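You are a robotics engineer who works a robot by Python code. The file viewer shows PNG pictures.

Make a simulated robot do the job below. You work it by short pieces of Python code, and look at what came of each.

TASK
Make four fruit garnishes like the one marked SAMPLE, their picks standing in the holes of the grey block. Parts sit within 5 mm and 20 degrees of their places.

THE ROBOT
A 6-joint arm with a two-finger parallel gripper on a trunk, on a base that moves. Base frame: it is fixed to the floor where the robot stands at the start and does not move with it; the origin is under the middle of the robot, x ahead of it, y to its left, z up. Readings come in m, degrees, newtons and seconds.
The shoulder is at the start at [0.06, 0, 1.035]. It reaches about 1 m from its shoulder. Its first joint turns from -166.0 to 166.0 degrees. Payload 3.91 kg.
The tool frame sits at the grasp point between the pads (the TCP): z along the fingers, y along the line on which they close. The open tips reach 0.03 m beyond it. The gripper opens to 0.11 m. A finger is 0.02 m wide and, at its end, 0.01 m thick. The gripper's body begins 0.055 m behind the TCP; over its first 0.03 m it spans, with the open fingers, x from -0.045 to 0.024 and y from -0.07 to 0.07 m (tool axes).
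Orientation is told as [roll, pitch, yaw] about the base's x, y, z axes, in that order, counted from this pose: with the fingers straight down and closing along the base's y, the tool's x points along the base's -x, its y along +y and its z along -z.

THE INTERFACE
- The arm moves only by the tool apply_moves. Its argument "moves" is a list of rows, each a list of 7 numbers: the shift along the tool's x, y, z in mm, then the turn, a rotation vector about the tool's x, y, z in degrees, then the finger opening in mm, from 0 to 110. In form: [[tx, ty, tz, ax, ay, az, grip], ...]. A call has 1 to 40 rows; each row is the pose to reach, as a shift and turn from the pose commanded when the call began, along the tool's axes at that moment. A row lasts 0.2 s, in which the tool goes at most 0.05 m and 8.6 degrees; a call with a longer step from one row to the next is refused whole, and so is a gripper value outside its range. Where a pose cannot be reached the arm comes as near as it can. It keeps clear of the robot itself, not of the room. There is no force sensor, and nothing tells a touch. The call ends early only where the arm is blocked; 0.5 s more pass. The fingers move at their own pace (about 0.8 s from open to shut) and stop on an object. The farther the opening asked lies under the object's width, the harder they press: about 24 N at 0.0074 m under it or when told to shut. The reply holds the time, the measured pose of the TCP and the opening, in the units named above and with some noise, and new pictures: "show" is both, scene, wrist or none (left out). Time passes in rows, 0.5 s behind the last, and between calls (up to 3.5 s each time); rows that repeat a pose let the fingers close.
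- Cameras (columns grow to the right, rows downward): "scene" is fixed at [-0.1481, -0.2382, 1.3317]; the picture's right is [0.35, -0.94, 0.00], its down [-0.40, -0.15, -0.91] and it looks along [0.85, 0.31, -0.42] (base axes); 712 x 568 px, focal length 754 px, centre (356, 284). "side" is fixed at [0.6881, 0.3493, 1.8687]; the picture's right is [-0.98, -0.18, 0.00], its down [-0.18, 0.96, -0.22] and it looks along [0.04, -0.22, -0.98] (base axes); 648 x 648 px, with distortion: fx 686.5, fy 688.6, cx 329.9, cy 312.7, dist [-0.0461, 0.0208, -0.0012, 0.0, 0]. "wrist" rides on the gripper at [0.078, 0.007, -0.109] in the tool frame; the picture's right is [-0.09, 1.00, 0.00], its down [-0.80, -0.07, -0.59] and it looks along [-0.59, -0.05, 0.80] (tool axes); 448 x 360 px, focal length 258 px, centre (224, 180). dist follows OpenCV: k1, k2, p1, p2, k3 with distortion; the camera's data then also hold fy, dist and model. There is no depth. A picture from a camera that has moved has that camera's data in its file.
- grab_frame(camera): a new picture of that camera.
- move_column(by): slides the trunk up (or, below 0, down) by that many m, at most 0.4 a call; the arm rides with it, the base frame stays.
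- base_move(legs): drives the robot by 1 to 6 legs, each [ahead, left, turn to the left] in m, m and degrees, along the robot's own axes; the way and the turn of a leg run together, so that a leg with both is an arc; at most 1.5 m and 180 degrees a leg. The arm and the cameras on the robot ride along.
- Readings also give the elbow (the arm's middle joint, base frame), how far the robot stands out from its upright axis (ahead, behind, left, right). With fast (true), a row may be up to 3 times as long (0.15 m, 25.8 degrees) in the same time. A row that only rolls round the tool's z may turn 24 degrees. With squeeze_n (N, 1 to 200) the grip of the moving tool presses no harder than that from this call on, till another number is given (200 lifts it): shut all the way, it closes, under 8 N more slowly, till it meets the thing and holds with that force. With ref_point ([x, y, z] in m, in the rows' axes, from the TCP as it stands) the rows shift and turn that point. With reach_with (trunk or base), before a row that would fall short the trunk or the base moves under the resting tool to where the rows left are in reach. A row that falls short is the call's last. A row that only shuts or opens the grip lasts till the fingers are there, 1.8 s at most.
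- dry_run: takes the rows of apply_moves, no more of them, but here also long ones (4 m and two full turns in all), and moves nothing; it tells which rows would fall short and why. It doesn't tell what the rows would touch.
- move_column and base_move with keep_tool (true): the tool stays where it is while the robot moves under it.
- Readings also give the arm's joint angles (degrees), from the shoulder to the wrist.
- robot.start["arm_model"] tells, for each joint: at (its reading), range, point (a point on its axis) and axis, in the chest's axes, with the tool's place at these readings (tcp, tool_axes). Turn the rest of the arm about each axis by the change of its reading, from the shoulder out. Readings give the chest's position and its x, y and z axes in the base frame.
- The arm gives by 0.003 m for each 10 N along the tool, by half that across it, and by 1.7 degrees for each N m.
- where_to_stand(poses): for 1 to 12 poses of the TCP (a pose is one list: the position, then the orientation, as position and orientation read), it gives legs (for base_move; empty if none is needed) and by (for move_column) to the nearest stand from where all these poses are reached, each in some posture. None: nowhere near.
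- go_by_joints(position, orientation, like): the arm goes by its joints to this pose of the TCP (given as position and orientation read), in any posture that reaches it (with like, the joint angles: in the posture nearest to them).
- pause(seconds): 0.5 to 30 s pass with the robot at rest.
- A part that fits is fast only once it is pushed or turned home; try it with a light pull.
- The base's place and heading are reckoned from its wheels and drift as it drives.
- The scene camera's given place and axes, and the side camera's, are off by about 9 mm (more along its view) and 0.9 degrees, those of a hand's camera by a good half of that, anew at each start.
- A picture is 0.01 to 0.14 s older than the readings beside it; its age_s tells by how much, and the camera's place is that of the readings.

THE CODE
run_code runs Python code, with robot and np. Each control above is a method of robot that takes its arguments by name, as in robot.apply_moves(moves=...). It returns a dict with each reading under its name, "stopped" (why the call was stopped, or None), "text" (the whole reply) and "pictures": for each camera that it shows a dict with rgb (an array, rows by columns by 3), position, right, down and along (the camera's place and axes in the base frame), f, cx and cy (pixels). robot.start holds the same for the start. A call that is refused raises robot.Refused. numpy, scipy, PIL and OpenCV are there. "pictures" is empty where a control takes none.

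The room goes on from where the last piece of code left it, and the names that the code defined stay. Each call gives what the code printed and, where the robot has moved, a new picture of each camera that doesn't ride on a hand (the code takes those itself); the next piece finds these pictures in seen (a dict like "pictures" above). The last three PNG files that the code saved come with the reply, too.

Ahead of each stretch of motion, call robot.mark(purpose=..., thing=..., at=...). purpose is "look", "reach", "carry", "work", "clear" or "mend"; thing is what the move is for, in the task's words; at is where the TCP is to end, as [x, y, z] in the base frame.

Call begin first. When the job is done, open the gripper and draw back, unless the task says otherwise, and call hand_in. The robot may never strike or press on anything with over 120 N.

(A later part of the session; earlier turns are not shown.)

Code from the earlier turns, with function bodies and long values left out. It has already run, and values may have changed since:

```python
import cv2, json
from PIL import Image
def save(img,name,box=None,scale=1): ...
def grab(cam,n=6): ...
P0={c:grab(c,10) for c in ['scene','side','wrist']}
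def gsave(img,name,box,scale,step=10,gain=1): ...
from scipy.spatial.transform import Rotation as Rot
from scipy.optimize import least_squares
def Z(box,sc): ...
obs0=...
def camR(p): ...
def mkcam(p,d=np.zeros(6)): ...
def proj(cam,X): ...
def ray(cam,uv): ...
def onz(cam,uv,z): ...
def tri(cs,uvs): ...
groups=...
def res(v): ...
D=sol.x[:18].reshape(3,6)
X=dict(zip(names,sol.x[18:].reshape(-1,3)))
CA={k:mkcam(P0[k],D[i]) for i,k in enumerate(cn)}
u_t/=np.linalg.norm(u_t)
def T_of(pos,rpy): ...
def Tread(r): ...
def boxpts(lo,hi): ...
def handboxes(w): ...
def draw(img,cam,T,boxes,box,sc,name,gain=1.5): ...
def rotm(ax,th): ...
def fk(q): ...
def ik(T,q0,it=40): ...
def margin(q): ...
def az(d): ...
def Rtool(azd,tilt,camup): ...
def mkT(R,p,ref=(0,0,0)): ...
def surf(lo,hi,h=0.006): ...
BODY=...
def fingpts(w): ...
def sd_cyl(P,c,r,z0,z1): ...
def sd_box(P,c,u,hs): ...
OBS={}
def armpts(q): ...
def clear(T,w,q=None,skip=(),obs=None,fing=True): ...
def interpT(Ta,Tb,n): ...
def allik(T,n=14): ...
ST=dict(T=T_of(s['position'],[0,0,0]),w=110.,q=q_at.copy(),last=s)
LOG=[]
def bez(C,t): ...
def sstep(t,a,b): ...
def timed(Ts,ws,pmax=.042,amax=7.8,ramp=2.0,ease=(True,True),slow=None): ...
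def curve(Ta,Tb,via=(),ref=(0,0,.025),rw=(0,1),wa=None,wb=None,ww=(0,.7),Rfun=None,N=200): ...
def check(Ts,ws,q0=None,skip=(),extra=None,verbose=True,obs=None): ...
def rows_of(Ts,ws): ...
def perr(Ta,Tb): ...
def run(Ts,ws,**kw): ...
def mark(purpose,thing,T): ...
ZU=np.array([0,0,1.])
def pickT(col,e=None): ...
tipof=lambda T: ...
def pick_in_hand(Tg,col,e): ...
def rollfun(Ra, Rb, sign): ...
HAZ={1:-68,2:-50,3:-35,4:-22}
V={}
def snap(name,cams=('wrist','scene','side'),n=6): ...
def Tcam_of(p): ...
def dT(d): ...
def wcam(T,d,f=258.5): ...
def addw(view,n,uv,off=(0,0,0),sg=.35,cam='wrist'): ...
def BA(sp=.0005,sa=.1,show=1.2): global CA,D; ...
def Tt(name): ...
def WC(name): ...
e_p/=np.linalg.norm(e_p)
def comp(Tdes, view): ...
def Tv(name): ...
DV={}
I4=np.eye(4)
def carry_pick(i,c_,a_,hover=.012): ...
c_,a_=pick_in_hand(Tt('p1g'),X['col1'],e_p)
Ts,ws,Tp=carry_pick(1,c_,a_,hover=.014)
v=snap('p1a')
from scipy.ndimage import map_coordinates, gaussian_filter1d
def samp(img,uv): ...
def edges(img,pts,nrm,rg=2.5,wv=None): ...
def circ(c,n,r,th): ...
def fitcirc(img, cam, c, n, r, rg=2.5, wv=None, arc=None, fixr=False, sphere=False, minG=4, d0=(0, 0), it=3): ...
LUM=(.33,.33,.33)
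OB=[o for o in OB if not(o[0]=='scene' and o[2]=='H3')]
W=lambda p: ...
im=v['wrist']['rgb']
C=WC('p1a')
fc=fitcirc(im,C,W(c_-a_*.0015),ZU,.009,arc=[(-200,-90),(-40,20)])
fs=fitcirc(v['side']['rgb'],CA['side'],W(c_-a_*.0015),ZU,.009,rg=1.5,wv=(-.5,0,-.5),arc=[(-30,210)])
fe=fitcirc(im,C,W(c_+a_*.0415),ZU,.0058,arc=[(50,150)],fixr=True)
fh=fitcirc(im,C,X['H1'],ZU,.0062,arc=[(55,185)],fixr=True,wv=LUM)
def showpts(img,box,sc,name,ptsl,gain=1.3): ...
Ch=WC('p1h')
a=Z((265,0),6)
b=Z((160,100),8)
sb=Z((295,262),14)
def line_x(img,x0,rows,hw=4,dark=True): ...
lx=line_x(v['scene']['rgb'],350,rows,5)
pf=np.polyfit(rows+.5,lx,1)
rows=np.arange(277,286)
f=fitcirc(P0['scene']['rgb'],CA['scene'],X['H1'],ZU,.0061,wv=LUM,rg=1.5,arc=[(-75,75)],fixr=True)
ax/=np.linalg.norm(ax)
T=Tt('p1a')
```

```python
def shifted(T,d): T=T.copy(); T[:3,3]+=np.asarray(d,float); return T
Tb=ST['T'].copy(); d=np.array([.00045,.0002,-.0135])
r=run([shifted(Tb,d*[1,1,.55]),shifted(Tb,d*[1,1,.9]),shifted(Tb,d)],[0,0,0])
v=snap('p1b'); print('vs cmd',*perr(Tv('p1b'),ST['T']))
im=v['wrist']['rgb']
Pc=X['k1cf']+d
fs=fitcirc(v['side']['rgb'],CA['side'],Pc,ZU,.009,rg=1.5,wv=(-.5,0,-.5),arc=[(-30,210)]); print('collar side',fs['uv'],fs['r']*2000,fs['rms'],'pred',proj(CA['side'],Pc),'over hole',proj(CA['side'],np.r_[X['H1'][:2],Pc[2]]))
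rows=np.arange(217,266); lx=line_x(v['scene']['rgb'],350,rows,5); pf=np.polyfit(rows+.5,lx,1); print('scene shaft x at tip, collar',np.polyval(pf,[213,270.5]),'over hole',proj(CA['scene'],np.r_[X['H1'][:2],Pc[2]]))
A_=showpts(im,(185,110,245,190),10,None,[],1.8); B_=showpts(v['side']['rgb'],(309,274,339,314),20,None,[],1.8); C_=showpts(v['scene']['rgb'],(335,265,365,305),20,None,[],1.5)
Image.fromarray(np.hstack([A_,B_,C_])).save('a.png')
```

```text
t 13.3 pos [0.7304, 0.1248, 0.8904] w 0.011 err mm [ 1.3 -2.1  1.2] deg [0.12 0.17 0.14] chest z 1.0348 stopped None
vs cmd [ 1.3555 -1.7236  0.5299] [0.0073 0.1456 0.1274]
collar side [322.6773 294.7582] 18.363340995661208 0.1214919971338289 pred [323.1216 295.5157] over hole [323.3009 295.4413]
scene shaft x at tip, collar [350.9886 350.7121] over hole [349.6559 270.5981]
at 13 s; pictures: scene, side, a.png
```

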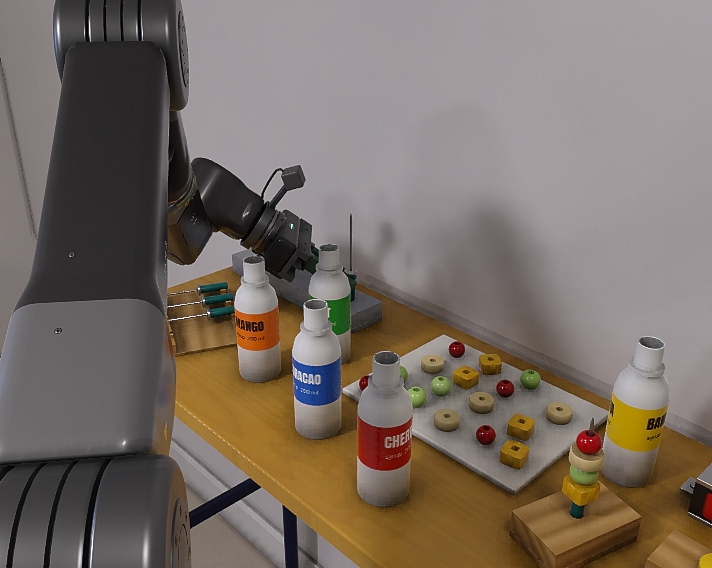

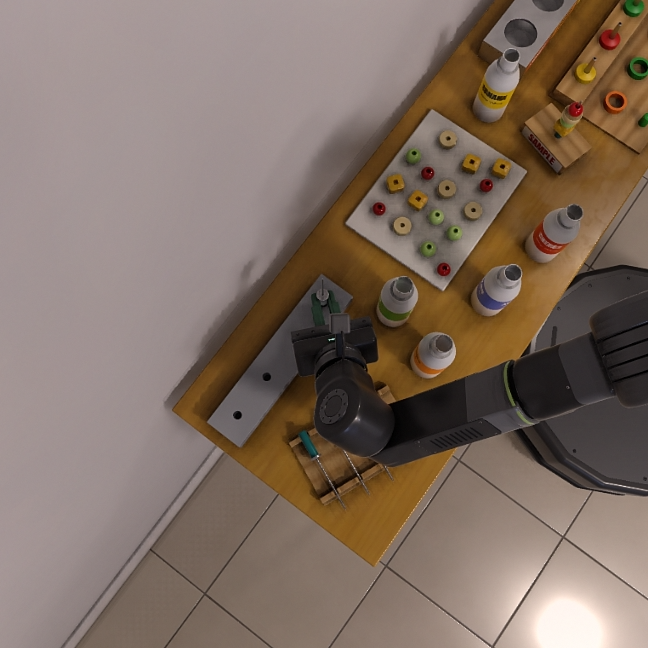

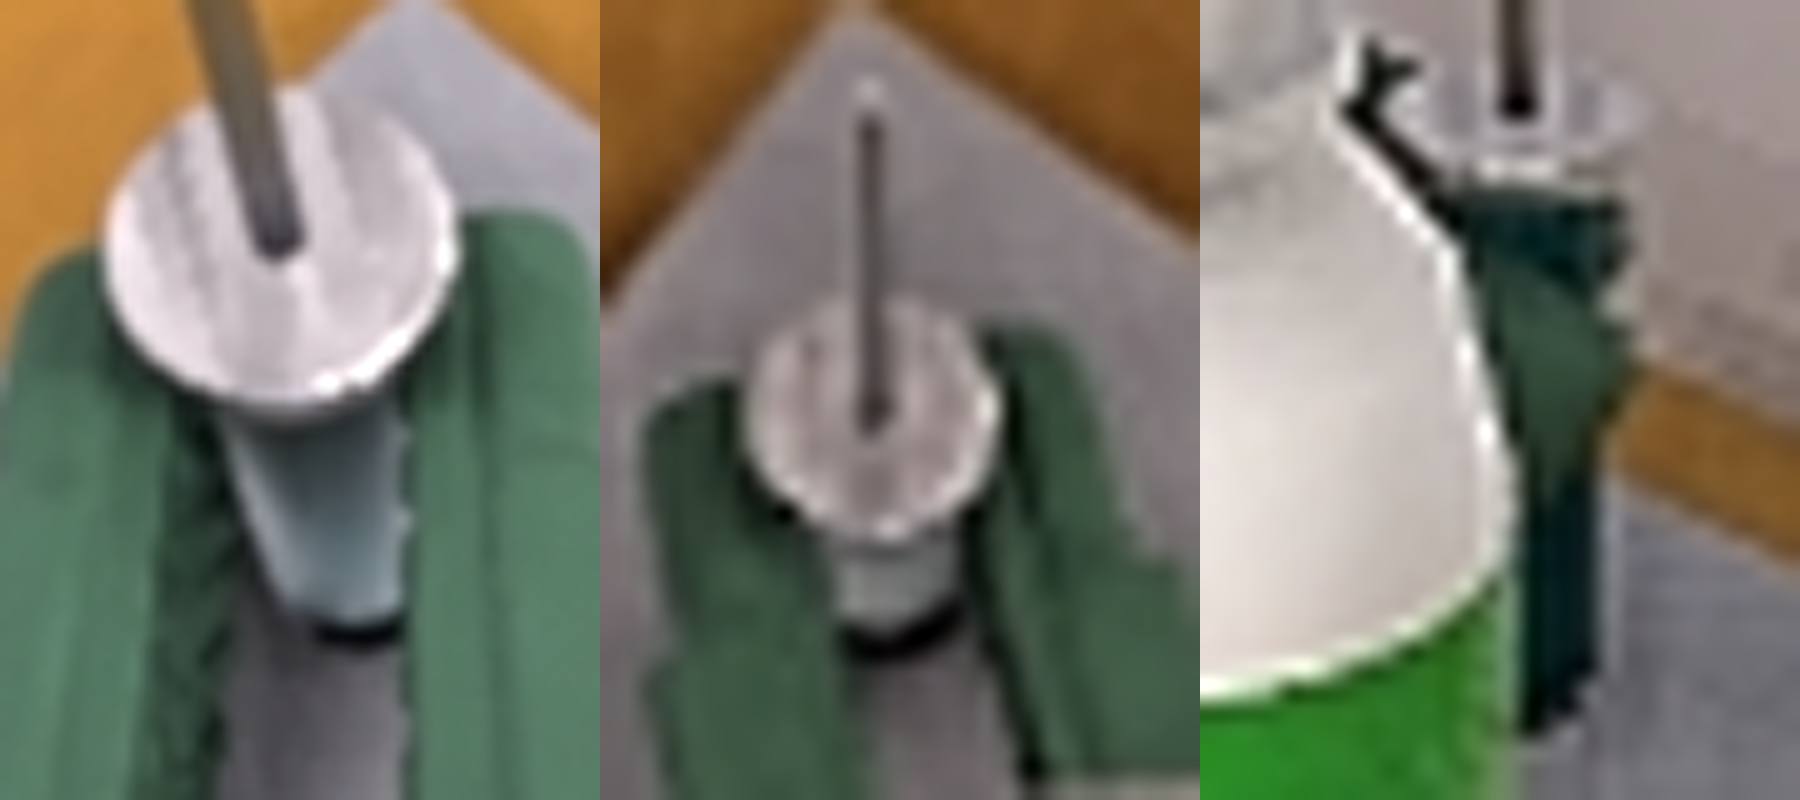

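```python
v2=snap('p1b2')
fs2=fitcirc(v2['side']['rgb'],CA['side'],Pc,ZU,.009,rg=1.5,wv=(-.5,0,-.5),arc=[(-30,210)]); print(fs['uv'],fs2['uv'])
lx=line_x(v2['scene']['rgb'],350,rows,5); print(np.polyval(pf,[213,270.5]),np.polyval(np.polyfit(rows+.5,lx,1),[213,270.5]))
print(v['wrist']['position'],v2['wrist']['position'], v['wrist']['age_s'],v2['wrist']['age_s'])
def jac(q):
    F,ps,axs=fk(q); return np.vstack([np.cross(axs,F[:3,3]-ps).T,axs.T])
# pose of this view from the landmarks
im=v2['wrist']['rgb']; C=wcam(shifted(Tt('p1a'),d+[.001,-.0008,.0005]),D[2])
f=fitcirc(im,C,X['Ba1'],ZU,.003,wv=LUM); print('Ba1',f['uv'],f['r']*2000,f['rms']); addw('p1b','Ba1',f['uv'],sg=.2)
f0=fitcirc(V['p1a']['wrist']['rgb'],WC('p1a'),X['Ba1'],ZU,.003,wv=LUM); print('Ba1 p1a',f0['uv'],f0['r']*2000)
for n in ['p1h','p1g','p1a','p1b']:
    dp,da=perr(Tt(n),V[n]['Tc']); print(n,dp.round(1),da.round(2),'joint err deg',np.degrees(np.linalg.solve(jac(V[n]['q']),np.r_[dp/1000,np.radians(da)])).round(2),'q',V[n]['q'],'ik',ik(V[n]['Tc'],V[n]['q'])[0].round(2))
q=ST['q'].copy(); qs=[]
for T_ in Ts[-5:]: q=ik(T_,q)[0]; qs.append(q)
print(np.diff(qs,axis=0).round(2)); print((ik(ST['T'],q)[0]-q).round(2))
print([ (l[1]['chest position'],l[1]['robot x, y, heading']) for l in LOG])
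print(ST['last']['text'])
```

```text
[322.6773 294.7582] [322.6816 294.7603]
[350.9886 350.7121] [350.9864 350.7154]
[0.7079 0.1636 1.0158] [0.7079 0.1636 1.0158] 0.024 0.024
Ba1 [397.1619  39.7117] 7.1689503466949605 0.09014661116061348
Ba1 p1a [386.3987  51.838 ] 7.004770627085663
p1h [ 0.3 -1.6  2.5] [0.2  0.29 0.16] joint err deg [ 0.21 -0.36  0.03  0.43 -0.04 -0.77] q [-40.9  54.3  78.1 -43.1  56.4 117.7] ik [-41.18  54.74  77.98 -43.4   56.59 118.36]
p1g [-0.  -1.7  1.2] [-0.06  0.01  0.11] joint err deg [ 0.13 -0.21  0.26 -0.13 -0.1  -0.11] q [-40.1  59.1  78.7 -47.1  52.4 122.5] ik [-40.15  59.54  78.17 -46.74  52.65 122.35]
p1a [ 0.4 -1.2  0.4] [-0.02  0.22  0.13] joint err deg [ 0.11 -0.07  0.03  0.02 -0.08 -0.36] q [-27.8  67.9  60.5 -58.1  72.8 -54.9] ik [-27.88  68.22  60.14 -58.01  72.89 -54.7 ]
p1b [ 1.4 -1.7  0.5] [0.01 0.15 0.13] joint err deg [ 0.2  -0.02 -0.1  -0.03 -0.13 -0.38] q [-27.7  69.2  60.2 -58.4  72.1 -53.9] ik [-27.85  69.49  59.92 -58.3   72.32 -53.77]
[[ 1.12  1.13 -0.27 -1.2  -0.33 -7.39]
 [ 1.22  1.56 -0.29 -1.35 -0.62 -6.99]
 [ 1.27  2.35 -0.28 -1.16 -1.83  0.03]
 [ 0.2   0.91 -0.03 -0.32 -0.6   0.69]]
[ 0.03  1.26 -0.22 -0.29 -0.57  0.92]
[([0.0035, 0.0023, 1.0345], [-0.0026, 0.0017, 0.2]), ([0.0036, 0.0023, 1.0345], [-0.0026, 0.0017, 0.2]), ([0.0018, 0.0018, 1.0348], [-0.0026, 0.0017, 0.2]), ([0.0018, 0.0018, 1.0348], [-0.0026, 0.0017, 0.2])]
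time: 13.3
position: [0.7304, 0.1248, 0.8904]
orientation: [0.2, 54.4, 112.3]
width: 0.011
joint angles: [-27.7, 69.2, 0.0, 60.2, -58.4, 72.1, -53.9]
elbow: [0.3973, 0.178, 1.2373]
joints allow a turn about the tool's z of: [220.0, -110.0]
trunk travel left (down, up): [-0.45, 0.09]
robot x, y, heading: [-0.0026, 0.0017, 0.2]
stands out: [0.77, 0.28, 0.346, 0.28]
chest position: [0.0018, 0.0018, 1.0348]
chest axes: [[1.0, 0.0, -0.0018], [0.0, 1.0, -0.0011], [0.0018, 0.0011, 1.0]]
at 13 s; pictures: none, as the robot has not moved
```

```python
def pick_meas(v,Pguess,H,tilt=(0,0),verbose=True):
    fs=fitcirc(v['side']['rgb'],CA['side'],Pguess,ZU,.009,rg=1.8,wv=(-.5,0,-.5),arc=[(-30,210)])
    u0=proj(CA['scene'],Pguess); u1=proj(CA['scene'],Pguess+ZU*.085); rows=np.arange(int(u1[1])+5,int(u0[1])-4)
    lx=np.array([line_x(v['scene']['rgb'],np.interp(y,[u1[1],u0[1]],[u1[0],u0[0]]),[y],5)[0] for y in rows]); pf=np.polyfit(rows+.5,lx,1)
    def res(p):
        P=np.r_[p,Pguess[2]]; us=proj(CA['scene'],P)
        return np.r_[(proj(CA['side'],P)-(fs['uv']+[0,-.1]))/.12,(us[0]-np.polyval(pf,us[1]))/.15]
    so=least_squares(res,Pguess[:2],x_scale=.001)
    if verbose: print('side',fs['uv'].round(2),'scene x tip,collar',np.polyval(pf,[u1[1],u0[1]]).round(2),'res',so.fun.round(1),'collar - hole mm',((so.x-H[:2])*1000).round(2))
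    return np.r_[so.x,Pguess[2]]
Pc=pick_meas(v2,Pc+[0,0,.0006],X['H1'])
Tb=ST['T'].copy(); d=np.array([-.00095,.0008,-.0014])
r=run([shifted(Tb,d),shifted(Tb,d)],[0,0])
v=snap('p1c'); print('vs cmd',*perr(Tv('p1c'),ST['T']))
Pc=pick_meas(v,Pc+d,X['H1'])
def trio(v,P,name='a.png'):
    us=proj(CA['side'],P).astype(int); uc=proj(CA['scene'],P).astype(int)
    A_=showpts(v['wrist']['rgb'],(185,110,245,190),10,None,[],1.8); B_=showpts(v['side']['rgb'],(us[0]-15,us[1]-21,us[0]+15,us[1]+19),20,None,[],1.8); C_=showpts(v['scene']['rgb'],(uc[0]-15,uc[1]-6,uc[0]+15,uc[1]+34),20,None,[],1.5)
    Image.fromarray(np.hstack([A_,B_,C_])).save(name)
trio(v,Pc)
```

```text
side [322.68 294.76] scene x tip,collar [350.99 350.72] res [-0.1 -0.7 -0.9] collar - hole mm [ 1.12 -0.96]
t 13.9 pos [0.7277, 0.127, 0.8884] w 0.011 err mm [-0.5 -0.7  0.6] deg [-0.16  0.06  0.14] chest z 1.0348 stopped None
vs cmd [ 0.1097 -1.1218  0.4562] [-0.114   0.1192  0.16  ]
side [323.57 295.95] scene x tip,collar [349.44 349.32] res [0. 0. 0.] collar - hole mm [-0.46  0.32]
at 14 s; pictures: scene, side, a.png
```

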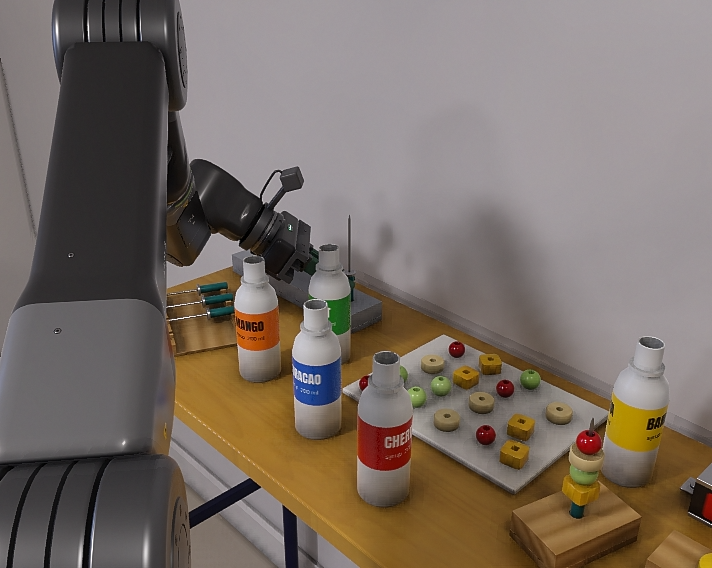

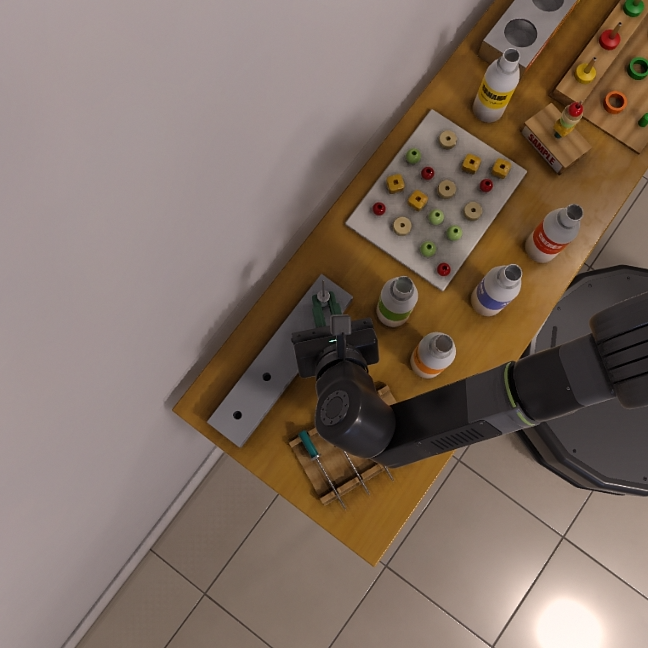

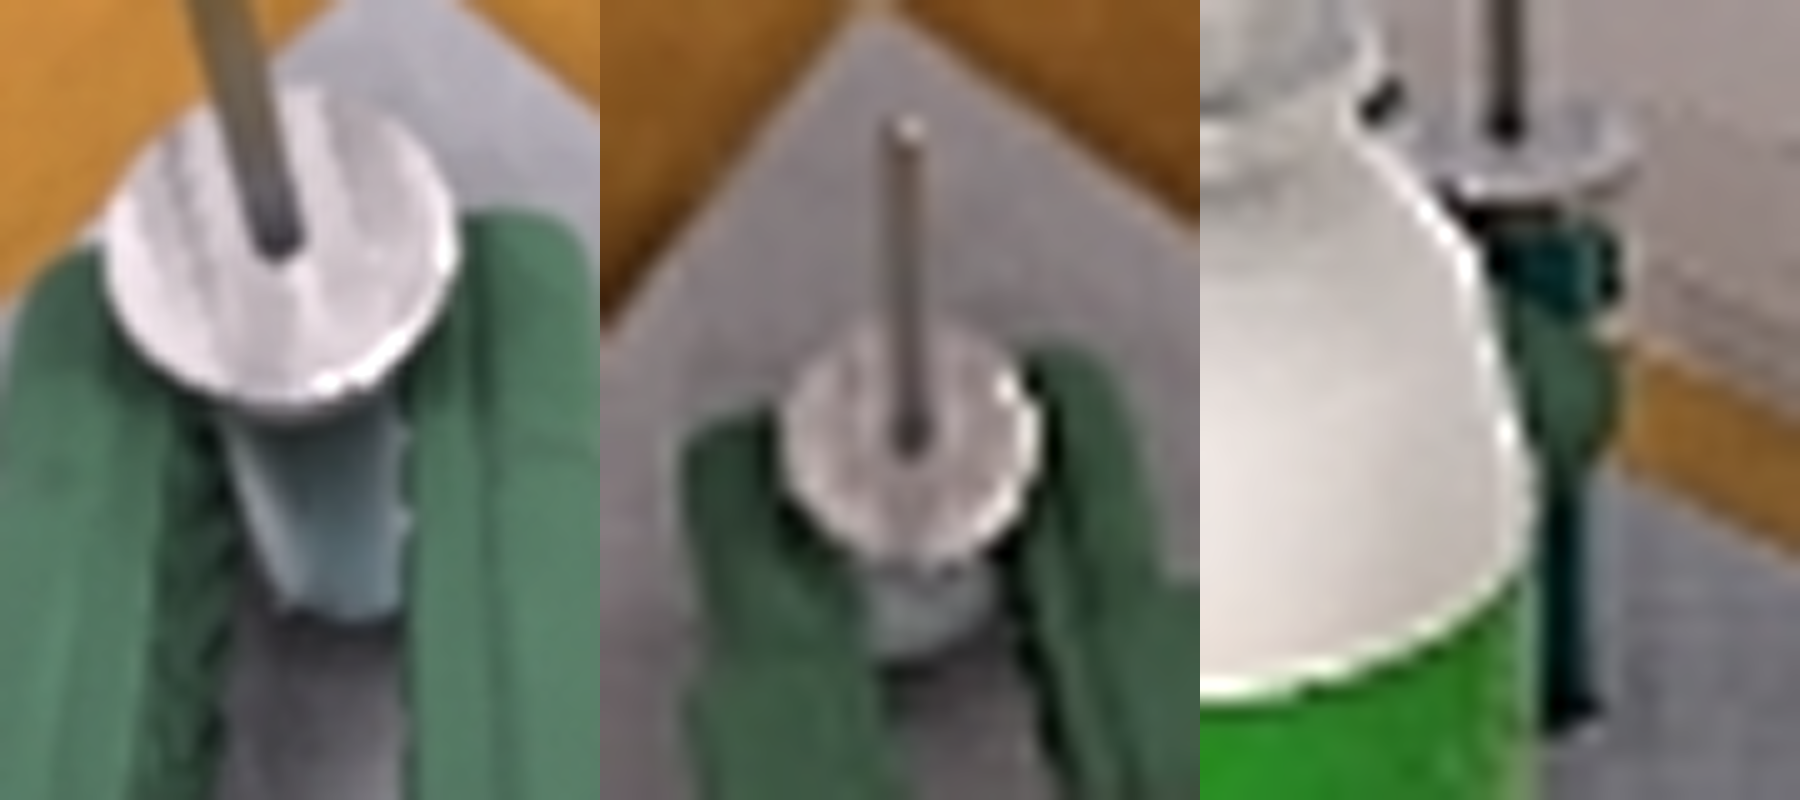

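```python
Tb=ST['T'].copy(); dxy=np.array([.00045,-.0003,0])
zs=[.0006,.0016,.003,.0048,.006]
r=run([shifted(Tb,dxy-ZU*z) for z in zs],[0]*len(zs))
v=snap('p1d'); print('vs cmd',*perr(Tv('p1d'),ST['T']))
Pc=pick_meas(v,Pc+dxy-ZU*zs[-1],X['H1'])
trio(v,Pc)
for n in ['p1a','p1b','p1c','p1d']:
    im=V[n]['scene']['rgb']; print(n,(V[n]['Tc'][2,3]*1000).round(1), np.round(im[200:226,349:351].mean((1,2))).astype(int).tolist())
```

```text
t 15.1 pos [0.7286, 0.1266, 0.8812] w 0.011 err mm [-0.  -0.8 -0.6] deg [-0.16  0.06  0.14] chest z 1.0348 stopped None
vs cmd [ 0.3289 -1.195  -0.7095] [-0.1511  0.0946  0.182 ]
side [323.41 297.22] scene x tip,collar [349.72 349.58] res [-0.3 -1.6 -1.9] collar - hole mm [-0.17  0.47]
p1a 902.7 [148, 148, 148, 151, 123, 110, 90, 78, 63, 65, 64, 63, 62, 62, 60, 60, 63, 64, 63, 63, 62, 62, 61, 61, 60, 62]
p1b 889.2 [151, 150, 150, 149, 149, 149, 148, 148, 148, 149, 148, 148, 149, 145, 113, 120, 104, 93, 93, 92, 92, 93, 92, 92, 91, 93]
p1c 887.8 [153, 151, 151, 150, 149, 149, 149, 149, 149, 148, 148, 148, 148, 150, 147, 110, 101, 96, 87, 79, 78, 77, 77, 77, 80, 78]
p1d 881.8 [155, 154, 154, 153, 153, 152, 151, 151, 150, 150, 149, 149, 148, 148, 148, 148, 148, 148, 148, 159, 106, 98, 92, 80, 81, 82]
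at 15 s; pictures: scene, side, a.png
```

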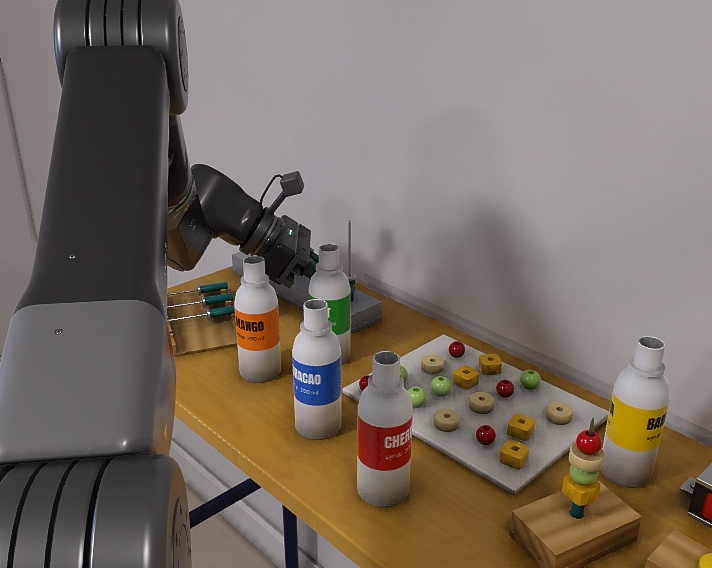

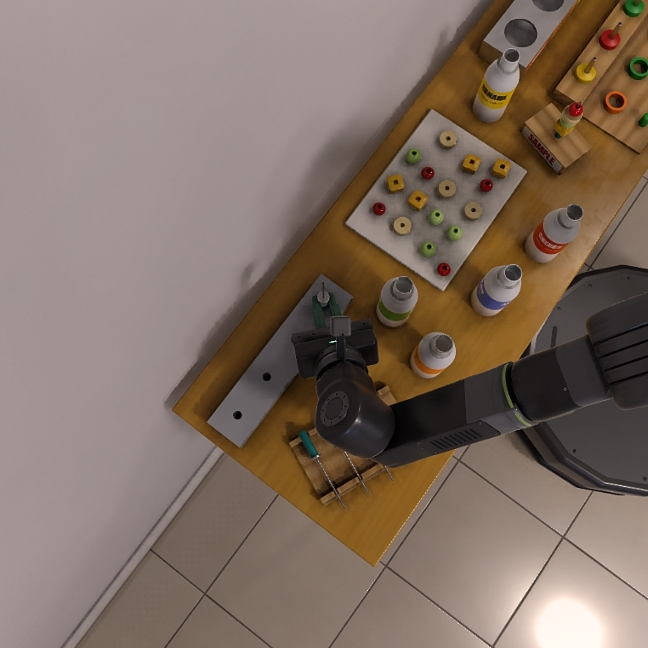

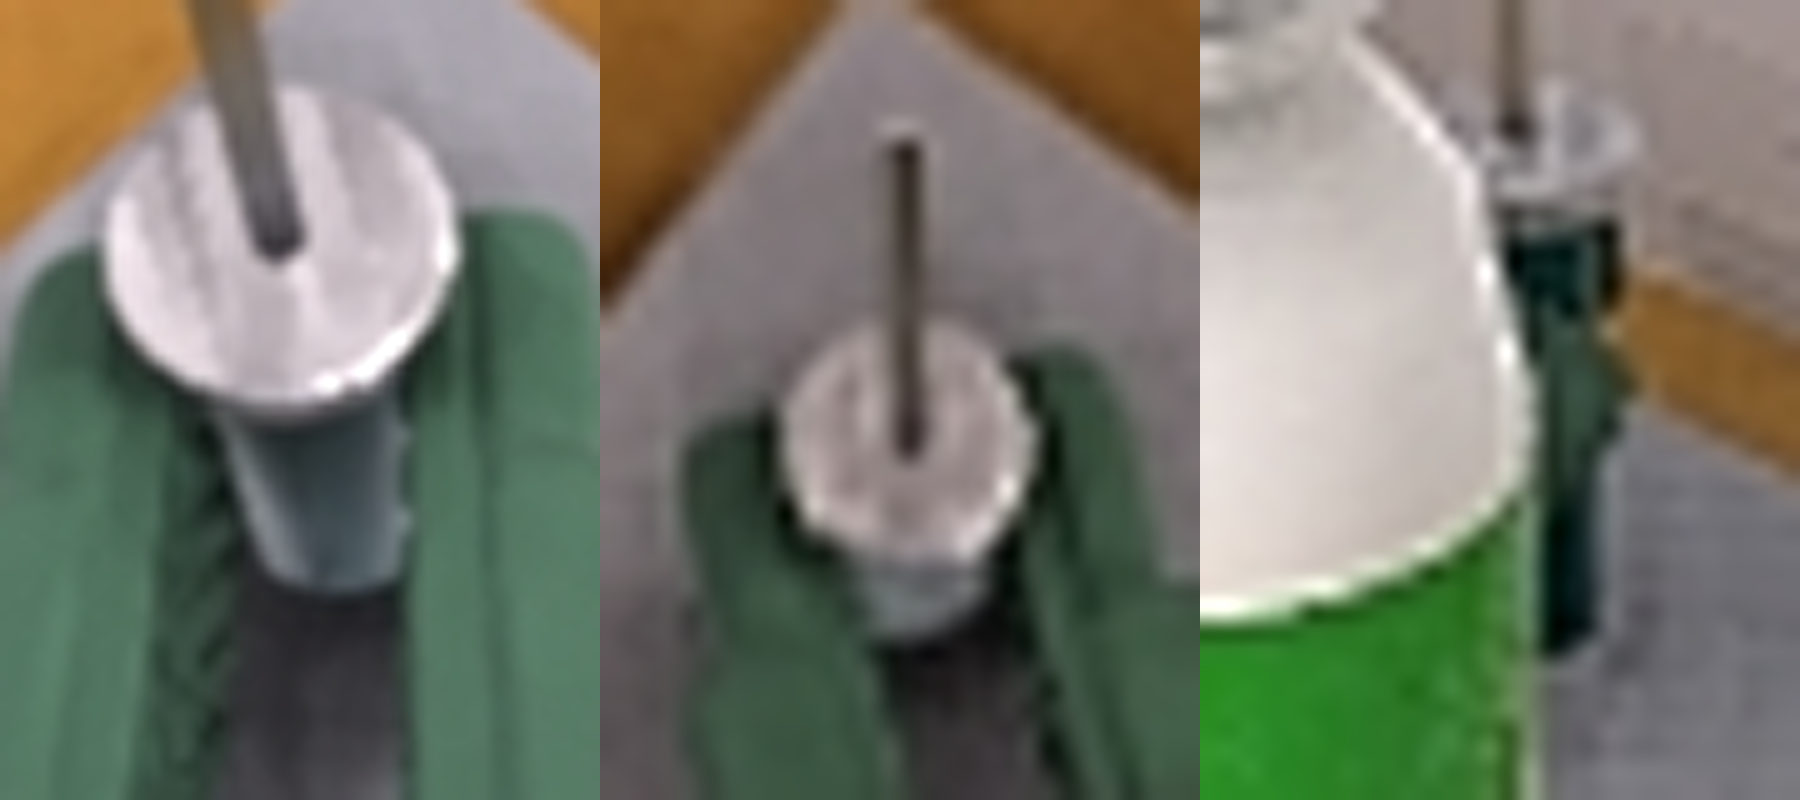

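```python
Tb=ST['T'].copy(); Te=shifted(Tb,[0,-.0001,-.006])
r=run([shifted(Tb,[0,0,-.0035]),Te,Te],[0,0,28])
v=snap('p1e'); print('vs cmd',*perr(Tv('p1e'),ST['T']))
trio(v,Pc-ZU*.012)
gsave(v['scene']['rgb'],'b.png',(300,205,400,335),7,gain=1.3)
print(np.round(v['scene']['rgb'][218:240,348:352].mean((1,2))).astype(int).tolist())
```

```text
t 16.3 pos [0.7282, 0.126, 0.8752] w 0.0279 err mm [-0.4 -1.3 -0.6] deg [-0.16  0.06  0.34] chest z 1.0348 stopped None
vs cmd [-0.104  -1.4779 -0.6241] [-0.2332  0.0176  0.2771]
[148, 148, 148, 148, 148, 148, 148, 147, 147, 147, 147, 152, 130, 126, 117, 106, 108, 108, 108, 108, 107, 108]
at 16 s; pictures: scene, side, a.png, b.png
```

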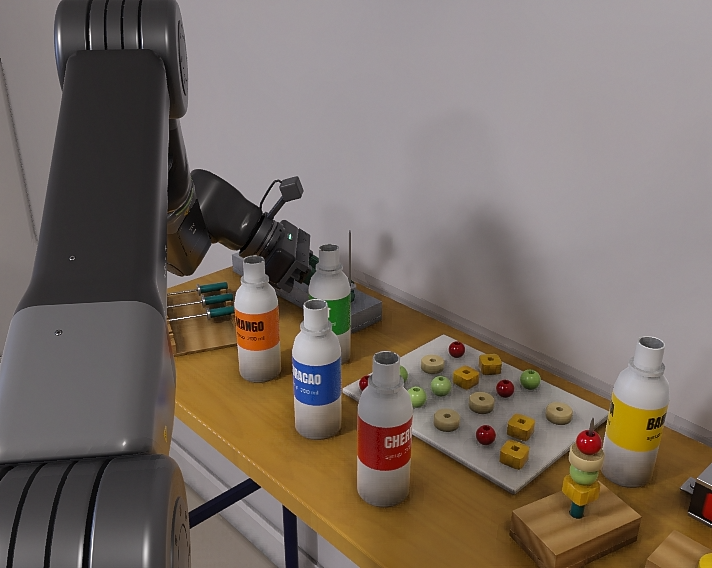

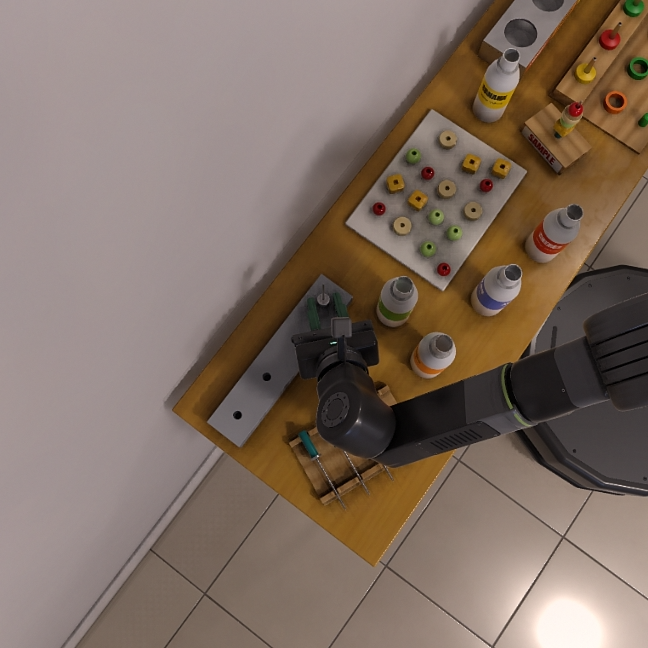

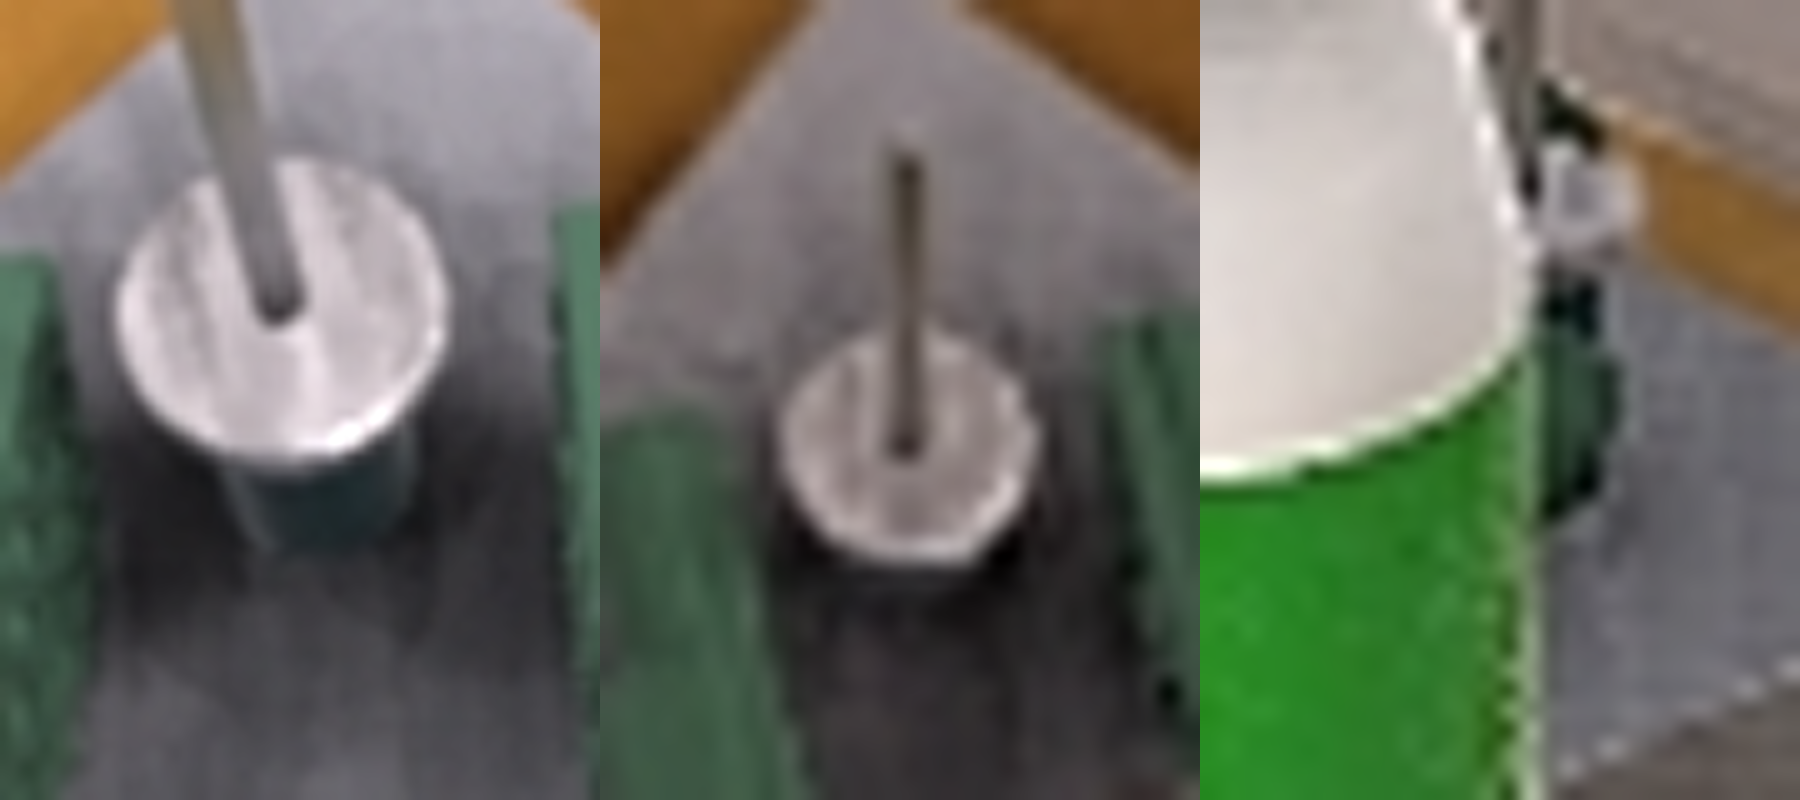

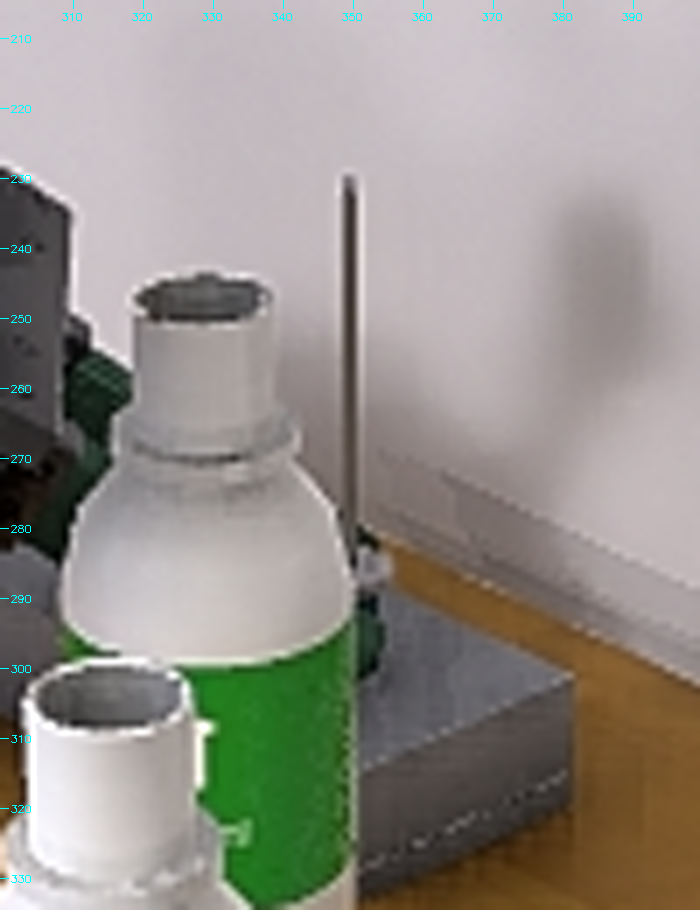

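```python
LINKS=[]   # (view, point, offset, name): a held point keeps its place in the tool frame
import inspect
def BA(sp=.0004,sa=.08,show=1.5,quiet=False):
    global D,CA
    pn=sorted({o[2] for o in OB if o[2]!='TOOL'}); vn=sorted({o[1] for o in OB if o[0]=='wrist' or o[2]=='TOOL'}|{l[0] for L in LINKS for l in L})
    pi={n:i for i,n in enumerate(pn)}; vi={n:i for i,n in enumerate(vn)}; TV=[Tv(n) for n in vn]
    G={}
    for j,o in enumerate(OB): G.setdefault((o[0],o[1] if (o[0]=='wrist' or o[2]=='TOOL') else None,o[2]=='TOOL'),[]).append(j)
    G={k:(js,np.array([pi.get(OB[j][2],0) for j in js]),np.array([OB[j][3] for j in js]),np.array([OB[j][4] for j in js]),np.array([OB[j][5] for j in js])) for k,js in G.items()}
    gi=[[pi[n] for n in g if n in pi] for g in groups]; nv=len(vn)
    def res(x,raw=False):
        d=x[:18].reshape(3,6); dv=x[18:18+6*nv].reshape(-1,6); XX=x[18+6*nv:].reshape(-1,3)
        Tt=[TV[i]@dT(dv[i]) for i in range(nv)]; fc={'scene':mkcam(P0['scene'],d[0]),'side':mkcam(P0['side'],d[1])}
        R_=np.zeros((len(OB),2)); S_=np.ones(len(OB))
        for (cam,view,tool),(js,ii,off,uv,sg) in G.items():
            C=wcam(Tt[vi[view]],d[2]) if cam=='wrist' else fc[cam]
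            Pw=off@Tt[vi[view]][:3,:3].T+Tt[vi[view]][:3,3] if tool else XX[ii]+off
            R_[js]=proj(C,Pw)-uv; S_[js]=sg
        if raw: return R_
        r=[(R_/S_[:,None]).ravel()]
        for i,sf in enumerate([1,1,.55]): r+=[d[i,:3]/(sf*np.array([.004,.004,.008])),d[i,3:]/(sf*np.radians(.6))]
        r+=[(dv[:,:3]/sp).ravel(),(dv[:,3:]/np.radians(sa)).ravel()]
        for g in gi: r.append((XX[g,2]-XX[g,2].mean())/.0003)
        Hs=XX[[pi['H%d'%i] for i in range(1,5)]]; r.append((np.diff(Hs,2,axis=0)/.0001).ravel())
        for L in LINKS:
            q=[(XX[pi[n]]+off-Tt[vi[vw]][:3,3])@Tt[vi[vw]][:3,:3] for vw,n,off in L]
            r.append(np.r_[(q[0]-q[1])[[0,2]]/.0003,q[1][1]/.0002])
        return np.concatenate(r)
    x0=np.r_[D.ravel(),np.concatenate([DV.get(n,np.zeros(6)) for n in vn]),np.concatenate([X[n] for n in pn])]
    so=least_squares(res,x0,loss='soft_l1',f_scale=2,x_scale=.001,max_nfev=25)
    D=so.x[:18].reshape(3,6)
    for n in vn: DV[n]=so.x[18+6*vi[n]:24+6*vi[n]]
    for n in pn: X[n]=so.x[18+6*nv+3*pi[n]:][:3].copy()
    CA={'scene':mkcam(P0['scene'],D[0]),'side':mkcam(P0['side'],D[1])}
    print('cost',round(so.cost,1),'n',len(so.fun)-len(x0)); print(np.c_[D[:,:3]*1000,np.degrees(D[:,3:])].round(2))
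    if not quiet:
        for n in vn: print(' ',n,np.round(DV[n][:3]*1000,2),np.round(np.degrees(DV[n][3:]),2))
    for o,rr in zip(OB,res(so.x,True)):
        if np.abs(rr).max()>show and o[2]!='TOOL': print('  res',o[0],o[1],o[2],rr.round(1))
LINKS.append([('p1g','col1',-e_p*.0015),('p1a','k1cf',np.zeros(3))])
BA()
for n in ['H1','H2','H3','H4','col2','col3','col4','k1cf','Stip']: print(n,X[n])
print(np.linalg.inv(Tt('p1a'))@np.r_[X['k1cf'],1], np.linalg.inv(Tt('p1g'))@np.r_[X['col1']-e_p*.0015,1])
def tip_z(P,vy):
    zs=np.linspace(.93,1.02,50); ys=proj(CA['scene'],np.c_[np.tile(P[:2],(50,1)),zs])[:,1]; return np.interp(vy,ys[::-1],zs[::-1])
print('tip z now',tip_z(X['H1'],229.7),'above block',tip_z(X['H1'],229.7)-X['H1'][2],'sample above its block',X['Stip'][2]-X['SB1'][2])
def timed(Ts,ws,pmax=.042,amax=7.8,vin=(.22,.6),vout=(.03,.1,.26,.52,.8)):
    P=np.array([T[:3,3] for T in Ts]); Rr=Rot.from_matrix(np.array([T[:3,:3] for T in Ts]))
    dp=np.linalg.norm(np.diff(P,axis=0),axis=1); da=np.degrees((Rr[:-1].inv()*Rr[1:]).magnitude())
    S=np.r_[0,np.cumsum(((dp/pmax)**4+(da/amax)**4)**.25+1e-9)]; n=1
    while True:
        v=np.ones(n)
        for k,x in enumerate(vin[:n]): v[k]=min(v[k],x)
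        for k,x in enumerate(vout[:n]): v[n-1-k]=min(v[n-1-k],x)
        if v.sum()>=S[-1]: break
        n+=1
    ss=np.cumsum(v)/v.sum()*S[-1]; idx=np.interp(ss,S,np.arange(len(S))); out=[];wo=[]
    for f in idx:
        i=min(int(f),len(Ts)-2); fr=f-i; rv=(Rr[i+1]*Rr[i].inv()).as_rotvec()
        out.append(mkT(Rot.from_rotvec(rv*fr).as_matrix()@Ts[i][:3,:3],P[i]*(1-fr)+P[i+1]*fr)); wo.append(ws[i]*(1-fr)+ws[i+1]*fr)
    return out,wo
TIPZ=0.9555; CFZ=TIPZ-.085
def stand_obs(P): return lambda Q:np.minimum(sd_cyl(Q,P,.002,.8,TIPZ+.001),sd_cyl(Q,P,.009,.8,CFZ))
def lying_obs(i):
    c0=X[f'col{i}'].copy()
    def f(Q):
        t=(Q-c0)@e_p; rr=np.linalg.norm(Q-c0-np.outer(t,e_p),axis=1)
        def seg(t0,t1,r): a_=rr-r; b_=np.maximum(t0-t,t-t1); return np.minimum(np.maximum(a_,b_),0)+np.hypot(np.maximum(a_,0),np.maximum(b_,0))
        return np.minimum(np.minimum(seg(-.087,0,.0015),seg(-.0015,.0015,.009)),seg(0,.042,.006))
    return f
OBS['stand1']=stand_obs(X['H1'].copy())
for i in (2,3,4): OBS[f'lie{i}']=lying_obs(i)
OBS['table']=lambda P:P[:,2]-0.818
Hc=(X['H1']+X['H4'])/2
OBS['block']=lambda P:sd_box(P,np.array([Hc[0],Hc[1],.833]),u_t,np.array([.141,.031,.0155]))
def to_pick(i,off):
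    Tg=pickT(X[f'col{i}']); Tgc=shifted(Tg,-np.array(off)); Ta=ST['T']; p0=tipof(Ta); h=az(HAZ[i-1]); p1=tipof(Tgc)
    via=[p0-h*.04+ZU*.02,p0-h*.08+ZU*.10,p1+ZU*.13-e_p*.02,p1+ZU*.07]
    Ts,ws=timed(*curve(Ta,Tgc,via=via,rw=(.12,.80),wb=28,Rfun=rollfun(Ta[:3,:3],Tgc[:3,:3],1)),vout=(.07,.22,.5,.8))
    check(Ts,ws); 
    Td=[T for A,B in zip([Ta]+Ts[:-1],Ts) for T in interpT(A,B,3)]
    for n in OBS:
        if n.startswith(('stand','lie','bot','block','wall')):
            ds=[OBS[n](np.vstack([BODY,fingpts(.028)])@T[:3,:3].T+T[:3,3]).min()*1000 for T in Td]
            if min(ds)<40: print(' ',n,round(min(ds),1),np.argmin(ds)//3,end=';')
    print()
    return Ts,ws,Tg
Ts,ws,Tg=to_pick(2,[0,-.0016,.0013])
```

```text
cost 64.9 n 205
[[-0.32 -3.67 -3.26 -0.85 -0.32 -0.36]
 [ 1.55 -0.54  6.46  0.24  0.26 -0.12]
 [ 4.36 -1.52  3.9  -0.34 -0.06  0.19]]
  p1a [ 0.1  -0.   -0.56] [-0.02 -0.04  0.04]
  p1b [ 0.02  0.06 -0.03] [-0.01  0.   -0.  ]
  p1g [0.19 0.14 0.78] [-0.01  0.03 -0.04]
  p1h [ 0.04 -0.08 -0.24] [-0.01  0.04 -0.  ]
  start [-0.14 -0.34  0.  ] [ 0.04 -0.04  0.04]
  res wrist start botG [0.7 1.5]
H1 [0.7377 0.1047 0.8481]
H2 [0.7684 0.168  0.848 ]
H3 [0.7991 0.2312 0.848 ]
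H4 [0.8298 0.2943 0.848 ]
col2 [0.6451 0.2792 0.8388]
col3 [0.6753 0.3055 0.8387]
col4 [0.7056 0.3317 0.8386]
k1cf [0.7377 0.1044 0.9063]
Stip [ 0.4154 -0.2423  0.9536]
[ 0.0158 -0.      0.017   1.    ] [0.0156 0.0003 0.0171 1.    ]
tip z now 0.9547785291572077 above block 0.106695596607985 sample above its block 0.10796382512916292
rows 28 clear (4.4, 'lie2', 27) held (999, '') jmargin 41 sv 0.096 dq 8.2 qend [-40.  63.  69. -43.  57. 117.]
  botG 31.7 0;  block 3.3 0;  stand1 5.0 0;  lie2 4.4 27;  lie3 6.3 27;
at 16 s; pictures: none, as the robot has not moved
```

```python
mark('reach','pick',Tg)
r=run(Ts+[Ts[-1]],ws+[0],squeeze_n=14)
v=snap('p2g'); print('vs wanted',*perr(Tv('p2g'),Tg),'vs cmd',*perr(Tv('p2g'),ST['T']))
gsave(v['wrist']['rgb'],'a.png',(150,40,448,230),4,gain=1.3)
def cf_in_hand(v):
    # collar face in the tool frame, from the wrist picture and the first pick's grasp
    WT=wcam(I4,D[2]); c1=(np.linalg.inv(Tt('p1a'))@np.r_[X['k1cf'],1])[:3]
    return fitcirc(v['wrist']['rgb'],WT,c1,a_,.009,rg=4,arc=[(-200,-150),(-30,70),(110,160)])
f=cf_in_hand(v); print(f['uv'],f['r']*2000,f['rms']); f=cf_in_hand(V['p1g']); print(f['uv'],f['r']*2000,f['rms'])
c_,a_=pick_in_hand(Tv('p2g'),X['col2'],e_p); print(c_,a_,np.linalg.inv(Tv('p2g'))@np.r_[X['col2'],1])
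```

```text
t 23.9 pos [0.6459, 0.2785, 0.8633] w 0.0111 err mm [ 0.2 -1.6  1.4] deg [-0.2  -0.07 -0.03] chest z 1.0348 stopped None
vs wanted [ 0.071  -0.0705 -0.1817] [-0.2099 -0.0015  0.0394] vs cmd [ 0.071  -1.6705  1.1183] [-0.2099 -0.0015  0.0394]
[213.1196 132.1555] 18.076564365613155 0.15598320892058817
[212.8287 134.1942] 18.275765434321766 0.11134718108921841
[0.0148 0.     0.0191] [-0.8175  0.      0.5759] [0.0148 0.     0.0191 1.    ]
at 24 s; pictures: scene, side, a.png
```

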